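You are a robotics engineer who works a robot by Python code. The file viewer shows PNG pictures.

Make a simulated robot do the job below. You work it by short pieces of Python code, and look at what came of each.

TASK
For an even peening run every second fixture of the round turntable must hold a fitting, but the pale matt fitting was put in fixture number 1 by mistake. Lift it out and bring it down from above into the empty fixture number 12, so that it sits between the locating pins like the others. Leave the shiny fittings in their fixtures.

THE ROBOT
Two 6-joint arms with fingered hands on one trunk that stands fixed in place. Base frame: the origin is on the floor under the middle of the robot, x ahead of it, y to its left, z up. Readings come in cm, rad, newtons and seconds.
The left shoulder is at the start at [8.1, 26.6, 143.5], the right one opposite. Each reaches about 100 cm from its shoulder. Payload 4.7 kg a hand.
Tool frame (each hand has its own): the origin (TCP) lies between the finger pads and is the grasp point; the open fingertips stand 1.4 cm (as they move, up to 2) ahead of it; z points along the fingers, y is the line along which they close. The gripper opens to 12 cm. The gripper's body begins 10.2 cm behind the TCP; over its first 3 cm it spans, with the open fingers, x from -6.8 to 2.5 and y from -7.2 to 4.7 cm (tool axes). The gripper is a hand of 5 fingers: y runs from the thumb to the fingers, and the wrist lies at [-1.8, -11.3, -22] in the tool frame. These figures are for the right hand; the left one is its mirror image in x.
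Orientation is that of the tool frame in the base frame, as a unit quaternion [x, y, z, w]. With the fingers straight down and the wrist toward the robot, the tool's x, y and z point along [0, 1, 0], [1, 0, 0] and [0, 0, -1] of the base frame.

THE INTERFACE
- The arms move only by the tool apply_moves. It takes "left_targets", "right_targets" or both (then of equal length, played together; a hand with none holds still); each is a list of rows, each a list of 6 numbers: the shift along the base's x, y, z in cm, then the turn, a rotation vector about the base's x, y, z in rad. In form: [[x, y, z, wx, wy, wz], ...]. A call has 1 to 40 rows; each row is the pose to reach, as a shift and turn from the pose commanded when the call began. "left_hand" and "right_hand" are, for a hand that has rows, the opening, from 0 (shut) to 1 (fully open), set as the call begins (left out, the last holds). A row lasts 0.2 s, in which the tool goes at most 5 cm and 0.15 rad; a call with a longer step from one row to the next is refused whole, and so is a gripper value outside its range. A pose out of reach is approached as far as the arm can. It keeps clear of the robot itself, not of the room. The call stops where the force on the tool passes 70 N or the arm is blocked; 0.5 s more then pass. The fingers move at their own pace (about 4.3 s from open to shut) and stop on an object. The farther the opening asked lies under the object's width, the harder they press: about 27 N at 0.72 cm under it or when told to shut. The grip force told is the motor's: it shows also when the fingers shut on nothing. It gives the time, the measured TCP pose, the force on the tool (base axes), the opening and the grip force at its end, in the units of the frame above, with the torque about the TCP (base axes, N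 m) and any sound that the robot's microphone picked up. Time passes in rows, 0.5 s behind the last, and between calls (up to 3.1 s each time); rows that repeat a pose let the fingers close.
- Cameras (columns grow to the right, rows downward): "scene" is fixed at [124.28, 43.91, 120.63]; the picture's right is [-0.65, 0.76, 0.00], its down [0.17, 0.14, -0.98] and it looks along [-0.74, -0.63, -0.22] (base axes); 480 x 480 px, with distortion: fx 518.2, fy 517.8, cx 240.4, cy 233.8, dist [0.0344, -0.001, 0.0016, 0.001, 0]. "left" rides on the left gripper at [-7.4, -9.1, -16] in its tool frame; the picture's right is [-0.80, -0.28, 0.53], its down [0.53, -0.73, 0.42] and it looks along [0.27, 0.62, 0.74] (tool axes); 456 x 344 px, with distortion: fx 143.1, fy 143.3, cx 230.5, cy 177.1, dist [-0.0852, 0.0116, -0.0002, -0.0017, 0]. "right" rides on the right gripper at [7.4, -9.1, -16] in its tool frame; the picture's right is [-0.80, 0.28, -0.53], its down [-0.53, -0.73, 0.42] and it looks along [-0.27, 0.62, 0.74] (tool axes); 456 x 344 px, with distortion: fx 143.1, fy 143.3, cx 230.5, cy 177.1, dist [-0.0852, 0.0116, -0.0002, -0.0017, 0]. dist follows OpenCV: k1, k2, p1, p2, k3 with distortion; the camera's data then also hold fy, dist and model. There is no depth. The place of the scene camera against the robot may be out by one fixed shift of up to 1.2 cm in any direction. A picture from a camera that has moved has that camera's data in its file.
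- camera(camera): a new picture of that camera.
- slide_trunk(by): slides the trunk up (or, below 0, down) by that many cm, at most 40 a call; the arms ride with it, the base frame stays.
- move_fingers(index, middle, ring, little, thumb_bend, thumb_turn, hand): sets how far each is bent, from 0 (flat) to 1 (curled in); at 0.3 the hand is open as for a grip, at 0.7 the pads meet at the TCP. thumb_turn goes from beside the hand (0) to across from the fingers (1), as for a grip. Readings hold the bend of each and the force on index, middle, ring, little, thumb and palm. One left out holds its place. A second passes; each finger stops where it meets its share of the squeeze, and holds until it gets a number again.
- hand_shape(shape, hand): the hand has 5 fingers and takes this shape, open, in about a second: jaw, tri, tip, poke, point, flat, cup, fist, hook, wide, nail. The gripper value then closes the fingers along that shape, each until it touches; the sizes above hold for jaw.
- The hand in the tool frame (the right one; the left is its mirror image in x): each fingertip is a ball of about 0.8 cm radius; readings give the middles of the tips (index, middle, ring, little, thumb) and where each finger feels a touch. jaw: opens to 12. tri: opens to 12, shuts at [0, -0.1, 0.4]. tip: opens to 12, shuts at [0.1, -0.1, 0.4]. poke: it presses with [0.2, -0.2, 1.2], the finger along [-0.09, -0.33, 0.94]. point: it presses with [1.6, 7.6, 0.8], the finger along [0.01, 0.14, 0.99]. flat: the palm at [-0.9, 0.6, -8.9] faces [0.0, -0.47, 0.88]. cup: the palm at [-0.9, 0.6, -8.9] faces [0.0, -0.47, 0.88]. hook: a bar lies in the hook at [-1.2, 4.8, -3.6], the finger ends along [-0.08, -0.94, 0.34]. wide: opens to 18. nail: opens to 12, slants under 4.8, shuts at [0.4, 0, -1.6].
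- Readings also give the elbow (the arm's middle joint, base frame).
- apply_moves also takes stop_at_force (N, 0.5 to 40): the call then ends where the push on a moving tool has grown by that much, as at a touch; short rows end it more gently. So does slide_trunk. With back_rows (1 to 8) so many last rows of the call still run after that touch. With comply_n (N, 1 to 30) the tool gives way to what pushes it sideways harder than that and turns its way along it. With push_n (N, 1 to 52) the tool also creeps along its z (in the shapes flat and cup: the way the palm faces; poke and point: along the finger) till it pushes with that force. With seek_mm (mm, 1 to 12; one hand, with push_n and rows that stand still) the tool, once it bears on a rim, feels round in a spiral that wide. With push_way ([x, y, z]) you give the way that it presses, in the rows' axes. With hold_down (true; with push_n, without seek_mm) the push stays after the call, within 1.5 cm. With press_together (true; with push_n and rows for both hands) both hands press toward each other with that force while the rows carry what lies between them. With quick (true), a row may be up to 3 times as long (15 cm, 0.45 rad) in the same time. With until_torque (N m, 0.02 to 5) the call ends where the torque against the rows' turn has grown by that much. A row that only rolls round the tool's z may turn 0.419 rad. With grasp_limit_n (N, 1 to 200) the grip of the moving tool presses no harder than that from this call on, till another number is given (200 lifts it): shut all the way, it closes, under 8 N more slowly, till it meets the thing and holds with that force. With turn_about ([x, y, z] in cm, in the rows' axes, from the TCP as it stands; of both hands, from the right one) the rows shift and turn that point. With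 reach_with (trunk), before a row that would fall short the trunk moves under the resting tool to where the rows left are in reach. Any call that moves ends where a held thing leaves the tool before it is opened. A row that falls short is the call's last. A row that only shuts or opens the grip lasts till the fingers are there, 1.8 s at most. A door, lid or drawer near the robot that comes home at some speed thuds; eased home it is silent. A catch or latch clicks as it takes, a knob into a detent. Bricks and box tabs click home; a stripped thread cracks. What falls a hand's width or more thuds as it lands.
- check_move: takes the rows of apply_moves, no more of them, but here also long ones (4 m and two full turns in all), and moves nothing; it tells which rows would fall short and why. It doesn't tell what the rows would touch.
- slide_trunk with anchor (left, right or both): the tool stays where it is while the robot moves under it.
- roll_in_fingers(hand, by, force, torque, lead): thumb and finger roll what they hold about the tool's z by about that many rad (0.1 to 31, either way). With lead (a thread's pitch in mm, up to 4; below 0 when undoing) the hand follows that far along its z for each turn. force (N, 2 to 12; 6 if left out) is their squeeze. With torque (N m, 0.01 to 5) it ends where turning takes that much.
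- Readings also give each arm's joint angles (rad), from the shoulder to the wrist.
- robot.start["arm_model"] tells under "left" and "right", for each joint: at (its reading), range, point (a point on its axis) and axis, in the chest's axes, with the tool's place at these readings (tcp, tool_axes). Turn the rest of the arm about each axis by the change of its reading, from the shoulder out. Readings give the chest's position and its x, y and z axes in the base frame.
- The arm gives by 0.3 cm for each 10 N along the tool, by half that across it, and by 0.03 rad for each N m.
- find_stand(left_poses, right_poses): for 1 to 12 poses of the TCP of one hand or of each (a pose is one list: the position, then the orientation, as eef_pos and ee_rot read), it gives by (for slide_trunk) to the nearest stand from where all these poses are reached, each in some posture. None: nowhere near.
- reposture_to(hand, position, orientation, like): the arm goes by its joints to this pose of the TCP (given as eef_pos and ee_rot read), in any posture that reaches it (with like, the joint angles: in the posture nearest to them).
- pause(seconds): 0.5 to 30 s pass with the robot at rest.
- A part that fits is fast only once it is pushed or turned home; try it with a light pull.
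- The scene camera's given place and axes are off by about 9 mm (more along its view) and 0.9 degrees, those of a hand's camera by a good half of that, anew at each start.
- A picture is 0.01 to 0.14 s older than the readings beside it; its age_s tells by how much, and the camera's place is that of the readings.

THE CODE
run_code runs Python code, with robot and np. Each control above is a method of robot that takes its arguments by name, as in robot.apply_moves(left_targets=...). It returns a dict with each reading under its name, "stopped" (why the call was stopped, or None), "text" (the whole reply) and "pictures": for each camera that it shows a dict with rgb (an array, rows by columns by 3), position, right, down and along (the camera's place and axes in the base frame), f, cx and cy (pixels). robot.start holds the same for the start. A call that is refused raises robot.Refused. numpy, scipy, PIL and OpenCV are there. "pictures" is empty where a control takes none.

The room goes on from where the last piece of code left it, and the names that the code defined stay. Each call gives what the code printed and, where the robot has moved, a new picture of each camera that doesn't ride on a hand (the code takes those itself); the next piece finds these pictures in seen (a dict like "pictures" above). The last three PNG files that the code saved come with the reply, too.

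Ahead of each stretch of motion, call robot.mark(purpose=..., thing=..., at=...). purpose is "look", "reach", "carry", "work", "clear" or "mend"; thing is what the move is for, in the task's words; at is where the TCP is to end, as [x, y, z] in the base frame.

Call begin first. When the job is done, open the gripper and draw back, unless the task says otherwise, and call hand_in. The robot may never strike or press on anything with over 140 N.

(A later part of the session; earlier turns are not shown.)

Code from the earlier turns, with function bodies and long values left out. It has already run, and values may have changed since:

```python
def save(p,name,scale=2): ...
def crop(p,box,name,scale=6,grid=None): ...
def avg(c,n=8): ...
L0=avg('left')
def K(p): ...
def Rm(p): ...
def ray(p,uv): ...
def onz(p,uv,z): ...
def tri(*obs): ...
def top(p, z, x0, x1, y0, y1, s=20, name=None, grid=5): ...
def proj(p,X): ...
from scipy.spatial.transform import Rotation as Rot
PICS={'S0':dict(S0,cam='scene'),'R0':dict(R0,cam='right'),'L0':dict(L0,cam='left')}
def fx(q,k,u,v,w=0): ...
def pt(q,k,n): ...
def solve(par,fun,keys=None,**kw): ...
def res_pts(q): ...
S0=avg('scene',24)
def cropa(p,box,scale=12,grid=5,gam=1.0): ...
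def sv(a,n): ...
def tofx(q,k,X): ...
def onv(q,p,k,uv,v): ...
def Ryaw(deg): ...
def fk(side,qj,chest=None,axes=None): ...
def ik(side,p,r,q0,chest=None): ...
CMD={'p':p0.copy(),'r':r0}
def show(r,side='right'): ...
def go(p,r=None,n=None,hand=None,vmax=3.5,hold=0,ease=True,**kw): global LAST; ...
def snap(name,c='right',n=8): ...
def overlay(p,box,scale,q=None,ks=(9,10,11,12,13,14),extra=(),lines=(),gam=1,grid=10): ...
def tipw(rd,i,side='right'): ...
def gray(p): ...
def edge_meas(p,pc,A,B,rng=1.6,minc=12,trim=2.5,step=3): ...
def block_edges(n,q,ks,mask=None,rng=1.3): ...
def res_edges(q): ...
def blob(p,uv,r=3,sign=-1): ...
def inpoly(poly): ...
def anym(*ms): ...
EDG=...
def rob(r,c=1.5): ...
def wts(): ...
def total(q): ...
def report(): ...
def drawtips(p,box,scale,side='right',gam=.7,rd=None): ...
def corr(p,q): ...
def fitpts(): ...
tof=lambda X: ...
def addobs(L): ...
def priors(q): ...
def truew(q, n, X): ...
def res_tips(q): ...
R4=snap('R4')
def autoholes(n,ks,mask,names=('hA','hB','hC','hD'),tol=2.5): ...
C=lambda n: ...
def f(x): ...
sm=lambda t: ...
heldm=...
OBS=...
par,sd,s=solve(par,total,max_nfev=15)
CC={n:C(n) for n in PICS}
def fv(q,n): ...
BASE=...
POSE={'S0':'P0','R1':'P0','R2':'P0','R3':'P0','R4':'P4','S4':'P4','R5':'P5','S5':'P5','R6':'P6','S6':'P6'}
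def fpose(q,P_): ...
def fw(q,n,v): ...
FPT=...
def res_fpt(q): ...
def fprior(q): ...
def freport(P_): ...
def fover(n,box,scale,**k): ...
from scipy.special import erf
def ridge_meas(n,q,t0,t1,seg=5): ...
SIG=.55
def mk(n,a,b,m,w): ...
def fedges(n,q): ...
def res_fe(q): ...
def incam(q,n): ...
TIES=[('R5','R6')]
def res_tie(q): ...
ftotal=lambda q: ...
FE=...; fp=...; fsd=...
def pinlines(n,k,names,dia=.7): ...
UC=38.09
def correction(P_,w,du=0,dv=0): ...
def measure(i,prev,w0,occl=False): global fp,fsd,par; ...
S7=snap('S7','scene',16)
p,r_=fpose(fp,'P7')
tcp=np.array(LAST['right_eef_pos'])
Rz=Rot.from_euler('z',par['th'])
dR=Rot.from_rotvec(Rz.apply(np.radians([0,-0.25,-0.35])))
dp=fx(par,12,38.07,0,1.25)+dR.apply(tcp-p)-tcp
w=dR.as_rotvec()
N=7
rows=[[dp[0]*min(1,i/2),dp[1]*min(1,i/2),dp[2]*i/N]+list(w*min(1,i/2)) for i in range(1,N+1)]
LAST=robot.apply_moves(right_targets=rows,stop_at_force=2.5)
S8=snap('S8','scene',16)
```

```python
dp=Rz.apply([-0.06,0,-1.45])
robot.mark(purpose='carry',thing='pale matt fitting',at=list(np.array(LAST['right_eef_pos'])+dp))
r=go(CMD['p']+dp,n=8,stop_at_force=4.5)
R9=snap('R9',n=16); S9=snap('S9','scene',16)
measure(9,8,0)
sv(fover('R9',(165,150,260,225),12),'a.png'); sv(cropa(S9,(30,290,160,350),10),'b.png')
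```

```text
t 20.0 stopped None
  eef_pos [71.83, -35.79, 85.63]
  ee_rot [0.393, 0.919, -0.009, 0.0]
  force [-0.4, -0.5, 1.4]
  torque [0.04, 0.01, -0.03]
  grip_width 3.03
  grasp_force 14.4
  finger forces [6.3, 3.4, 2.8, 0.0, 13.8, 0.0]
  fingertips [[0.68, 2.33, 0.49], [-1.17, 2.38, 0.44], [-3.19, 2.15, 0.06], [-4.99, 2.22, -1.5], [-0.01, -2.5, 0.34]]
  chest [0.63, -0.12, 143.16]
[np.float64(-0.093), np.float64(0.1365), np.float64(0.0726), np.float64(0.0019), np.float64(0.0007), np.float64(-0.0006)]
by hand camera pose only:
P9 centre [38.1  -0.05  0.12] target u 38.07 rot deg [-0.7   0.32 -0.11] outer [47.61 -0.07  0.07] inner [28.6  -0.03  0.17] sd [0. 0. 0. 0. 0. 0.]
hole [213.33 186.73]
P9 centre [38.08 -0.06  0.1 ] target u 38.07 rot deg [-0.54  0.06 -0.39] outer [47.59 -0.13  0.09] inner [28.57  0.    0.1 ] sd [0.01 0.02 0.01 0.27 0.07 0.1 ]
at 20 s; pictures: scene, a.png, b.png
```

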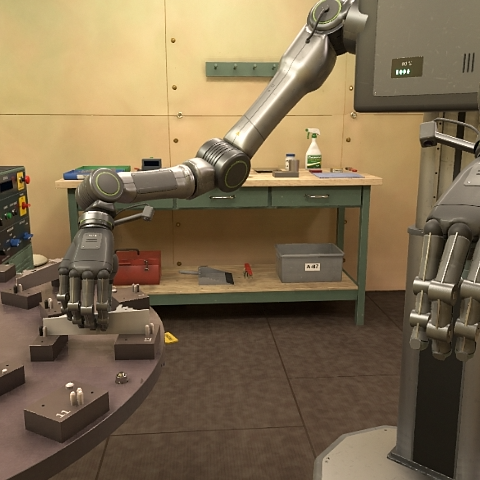

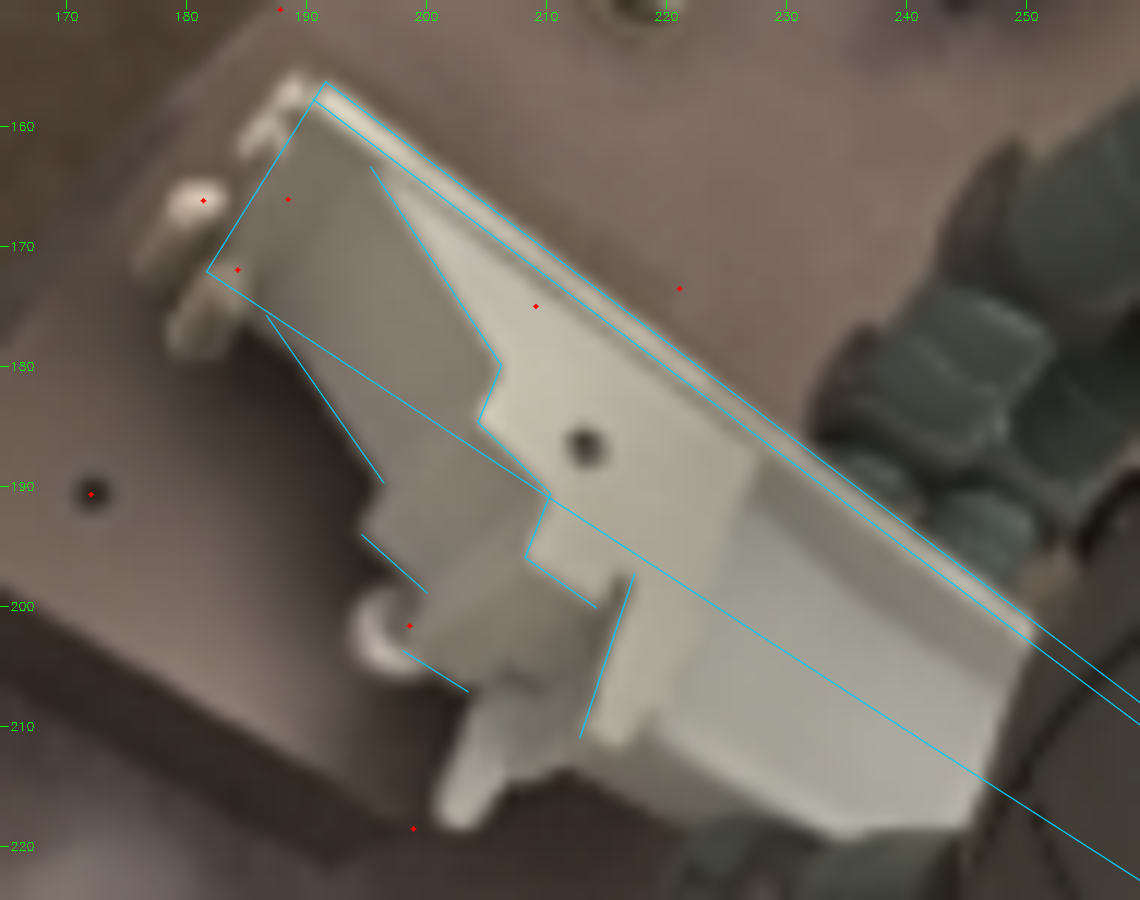

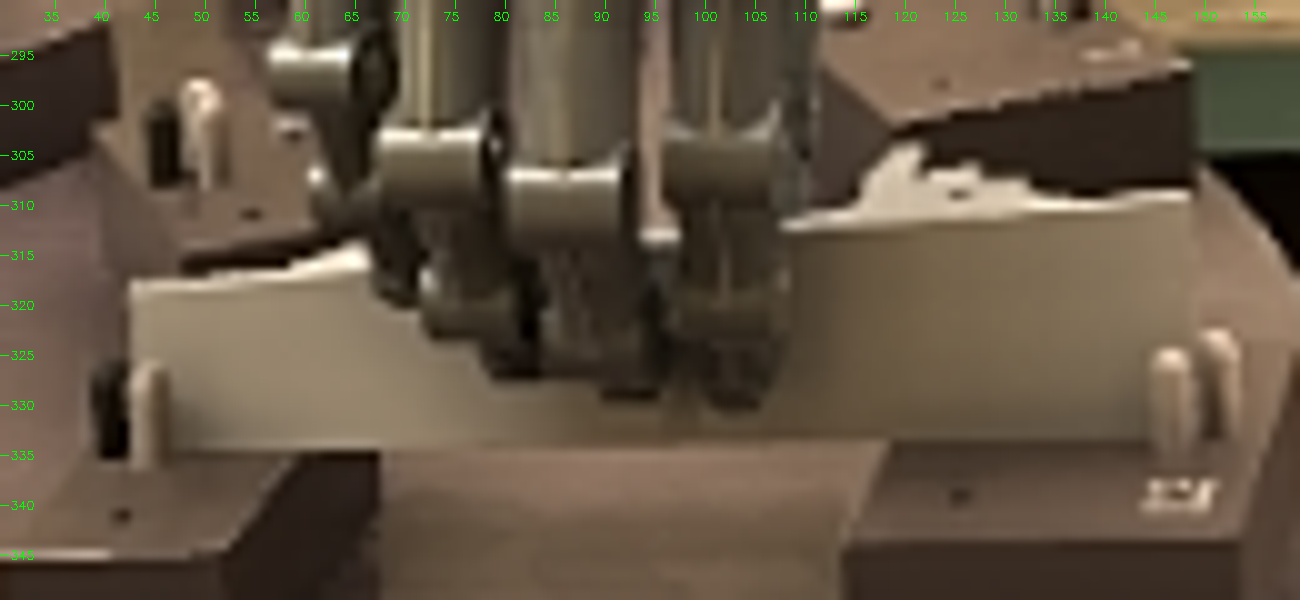

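```python
end=np.array([-9,-5,17.])
robot.mark(purpose='clear',thing='pale matt fitting',at=list(np.array(LAST['right_eef_pos'])+end))
N=12
rows=[[0]*6,[0]*6]+[[end[0]*sm((i-4)/(N-4)),end[1]*sm((i-4)/(N-4)),end[2]*sm(i/N),0,0,0] for i in range(1,N+1)]
LAST=robot.apply_moves(right_targets=rows,right_hand=0.55); show(LAST); CMD['p']=CMD['p']+end
print([l for l in LAST['text'].split('\n') if 'sound' in l or 'heard' in l])
R10=snap('R10',n=16); S10=snap('S10','scene',16)
save(R10,'a.png',3); sv(cropa(S10,(0,245,170,365),8,10),'b.png')
print(np.abs(S10['rgb'][245:292,0:75].astype(float)-S0['rgb'][245:292,0:75]).mean())
```

```text
t 25.1 stopped None
  eef_pos [62.82, -40.92, 102.24]
  ee_rot [0.394, 0.919, -0.01, -0.002]
  force [-0.4, 0.6, -0.3]
  torque [0.01, -0.03, 0.0]
  grip_width 6.46
  grasp_force 0.0
  finger forces [0.1, 0.1, 0.0, 0.0, 0.1, 0.1]
  fingertips [[0.76, 4.15, 0.5], [-1.28, 4.12, 0.49], [-3.11, 4.2, 0.07], [-5.08, 4.56, -1.55], [-0.04, -4.2, 0.4]]
  chest [0.56, -0.14, 143.18]
[]
1.8312056737588653
at 25 s; pictures: scene, a.png, b.png
```

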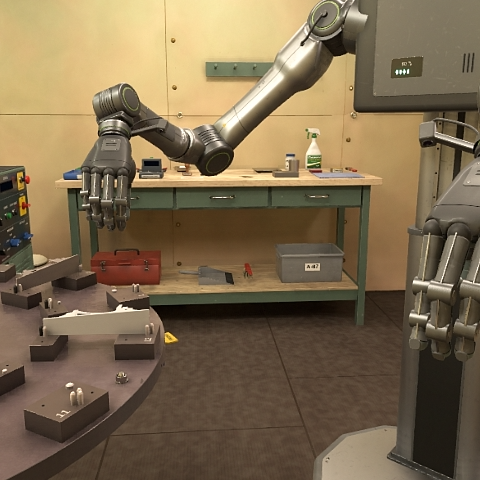

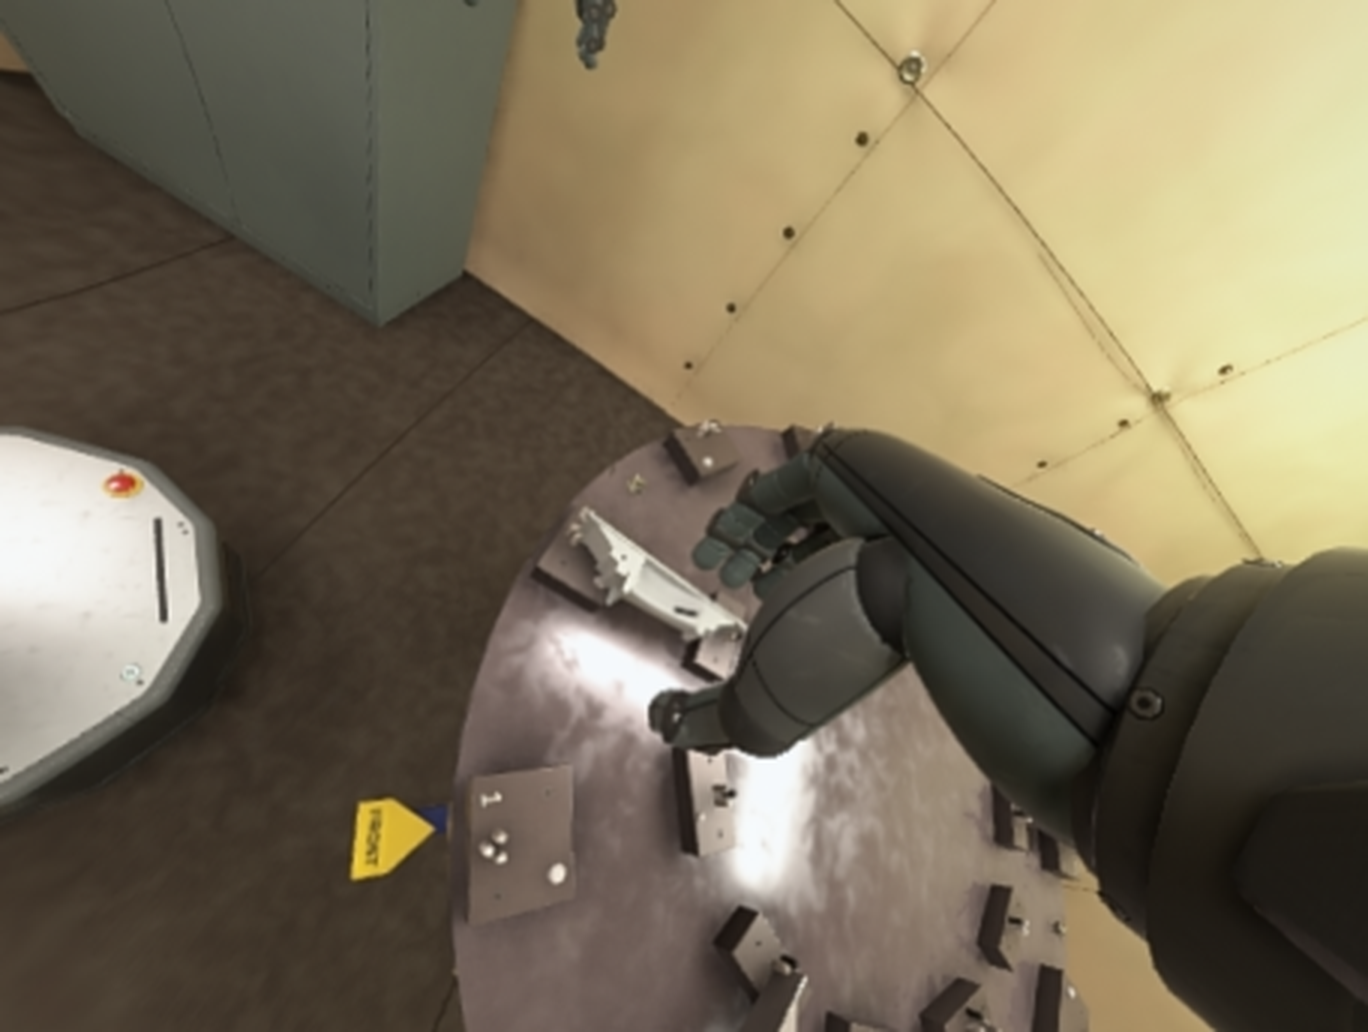

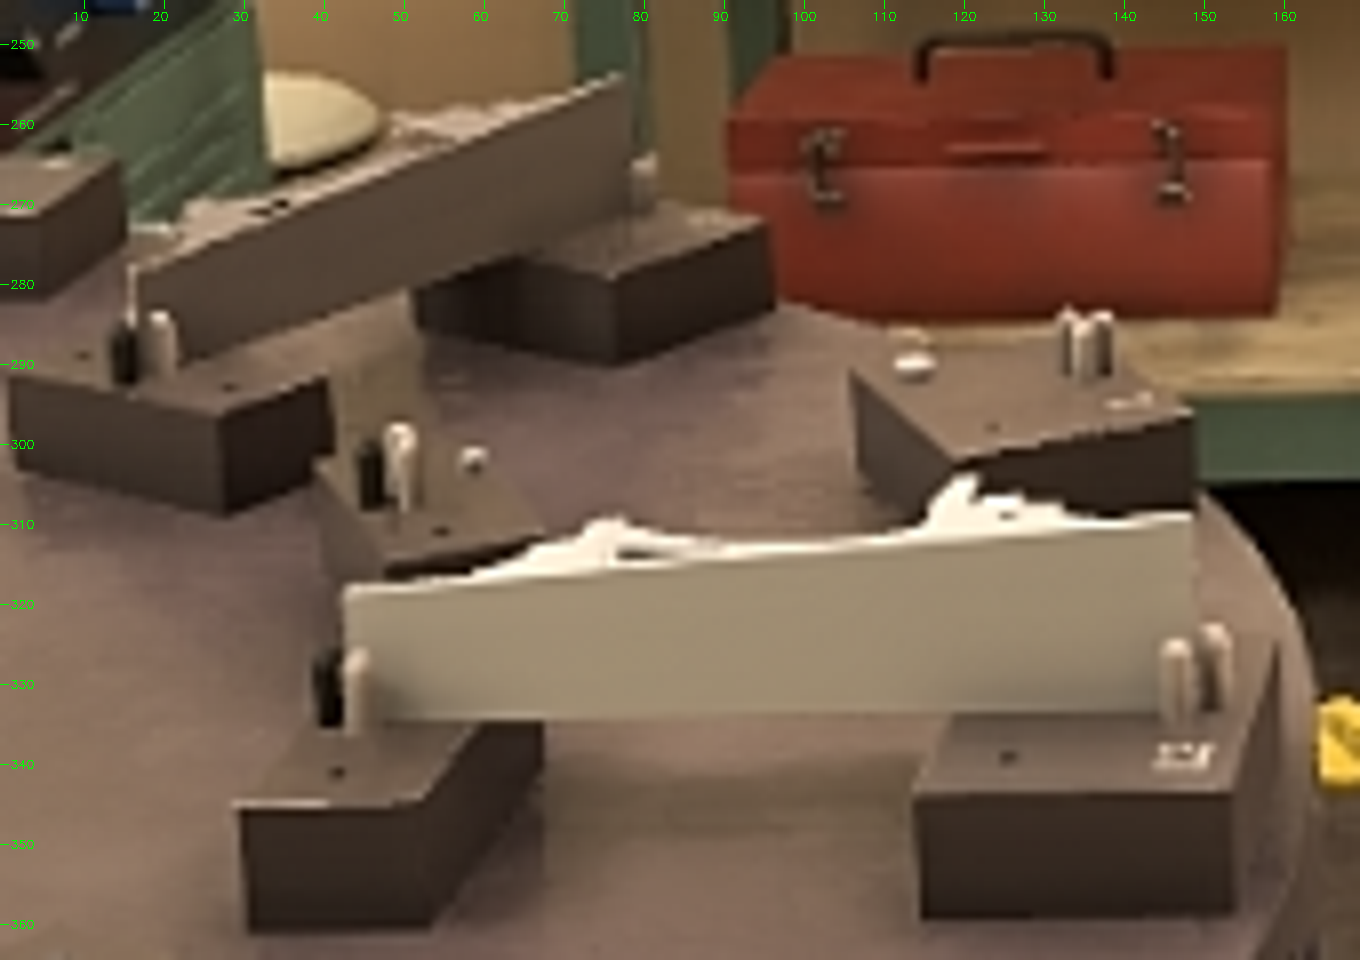

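```python
Sc=C('S10'); Lx=avg('left',8)
for k in (12,14):
    A,B=fx(par,k,47.6,-.14,4.57),fx(par,k,28.6,-.14,3.2); A0,B0=fx(par,k,47.6,-.14,0),fx(par,k,28.6,-.14,0)
    m=edge_meas(S10,Sc,A0,B0,1.5,5); Z=np.array([onv(par,Sc,k,x[1],-.14) for x in m]); print(k,'bottom edge height',np.median(Z[:,2]).round(2),np.polyfit(Z[:,0]-38,Z[:,2],1))
sv(cropa(R10,(172,160,256,230),13,10),'a.png')
sv(np.hstack([cropa(L0,(300,0,456,130),4,0),cropa(Lx,(300,0,456,130),4,0)]),'b.png')
```

```text
12 bottom edge height 0.08 [-0.    0.09]
14 bottom edge height 0.05 [-0.    0.05]
at 25 s; pictures: a.png, b.png
```

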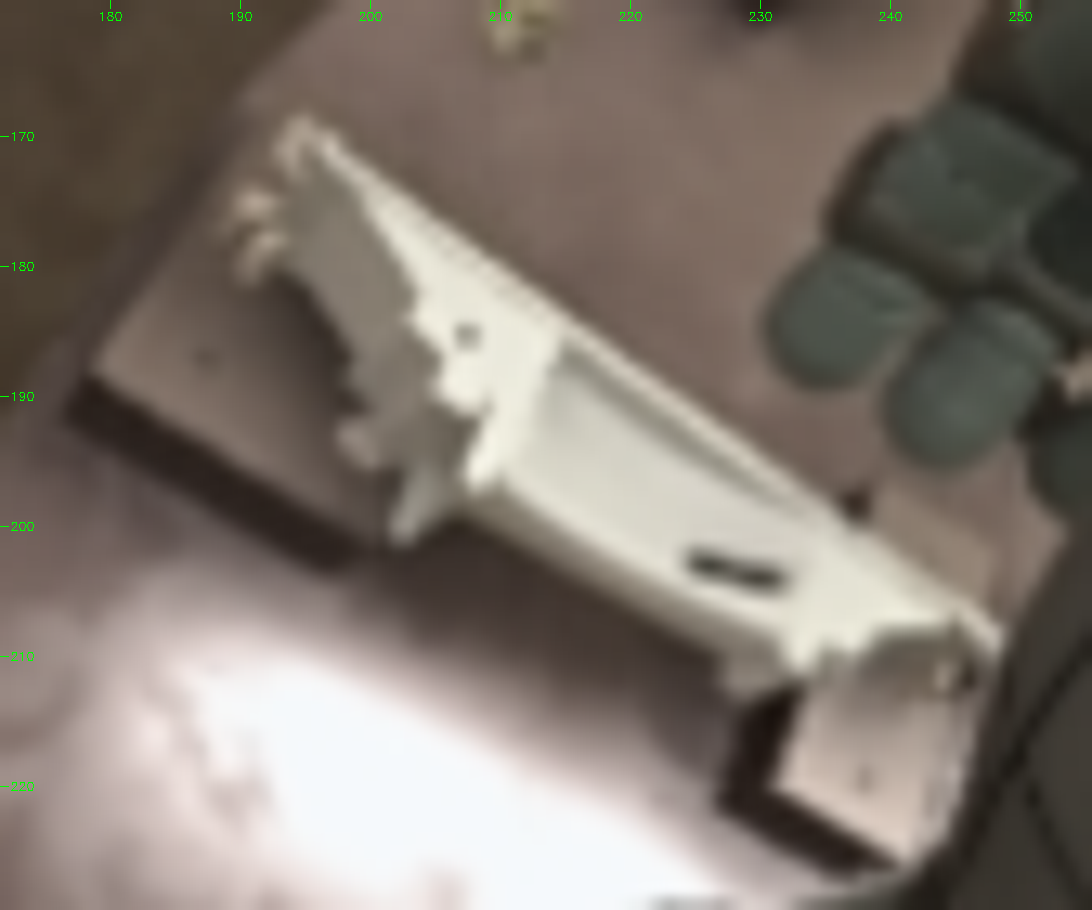

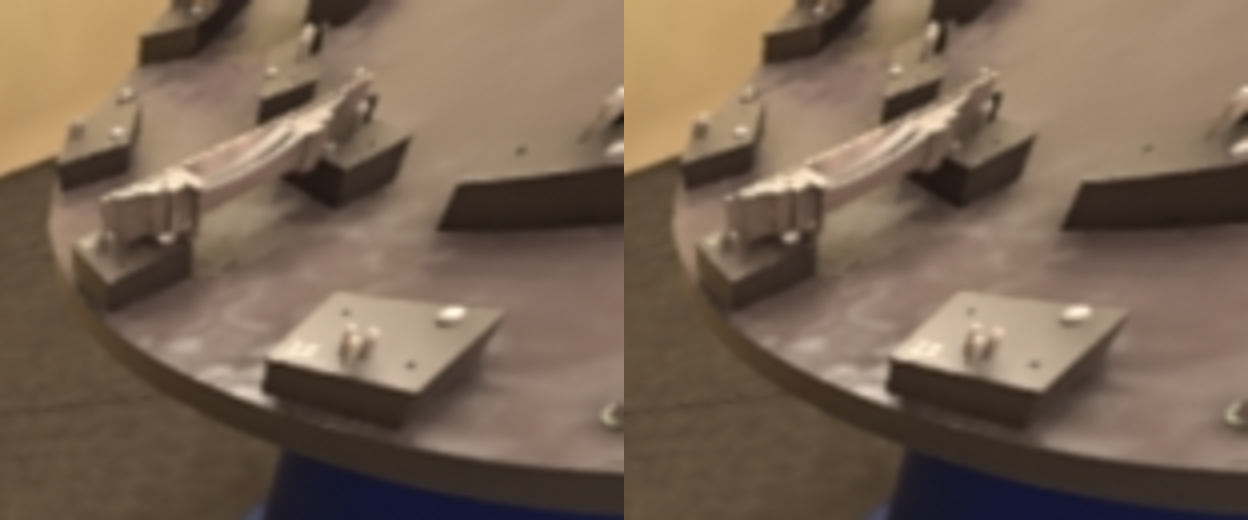

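Request:
hand_in()

```text
Handed in.
```

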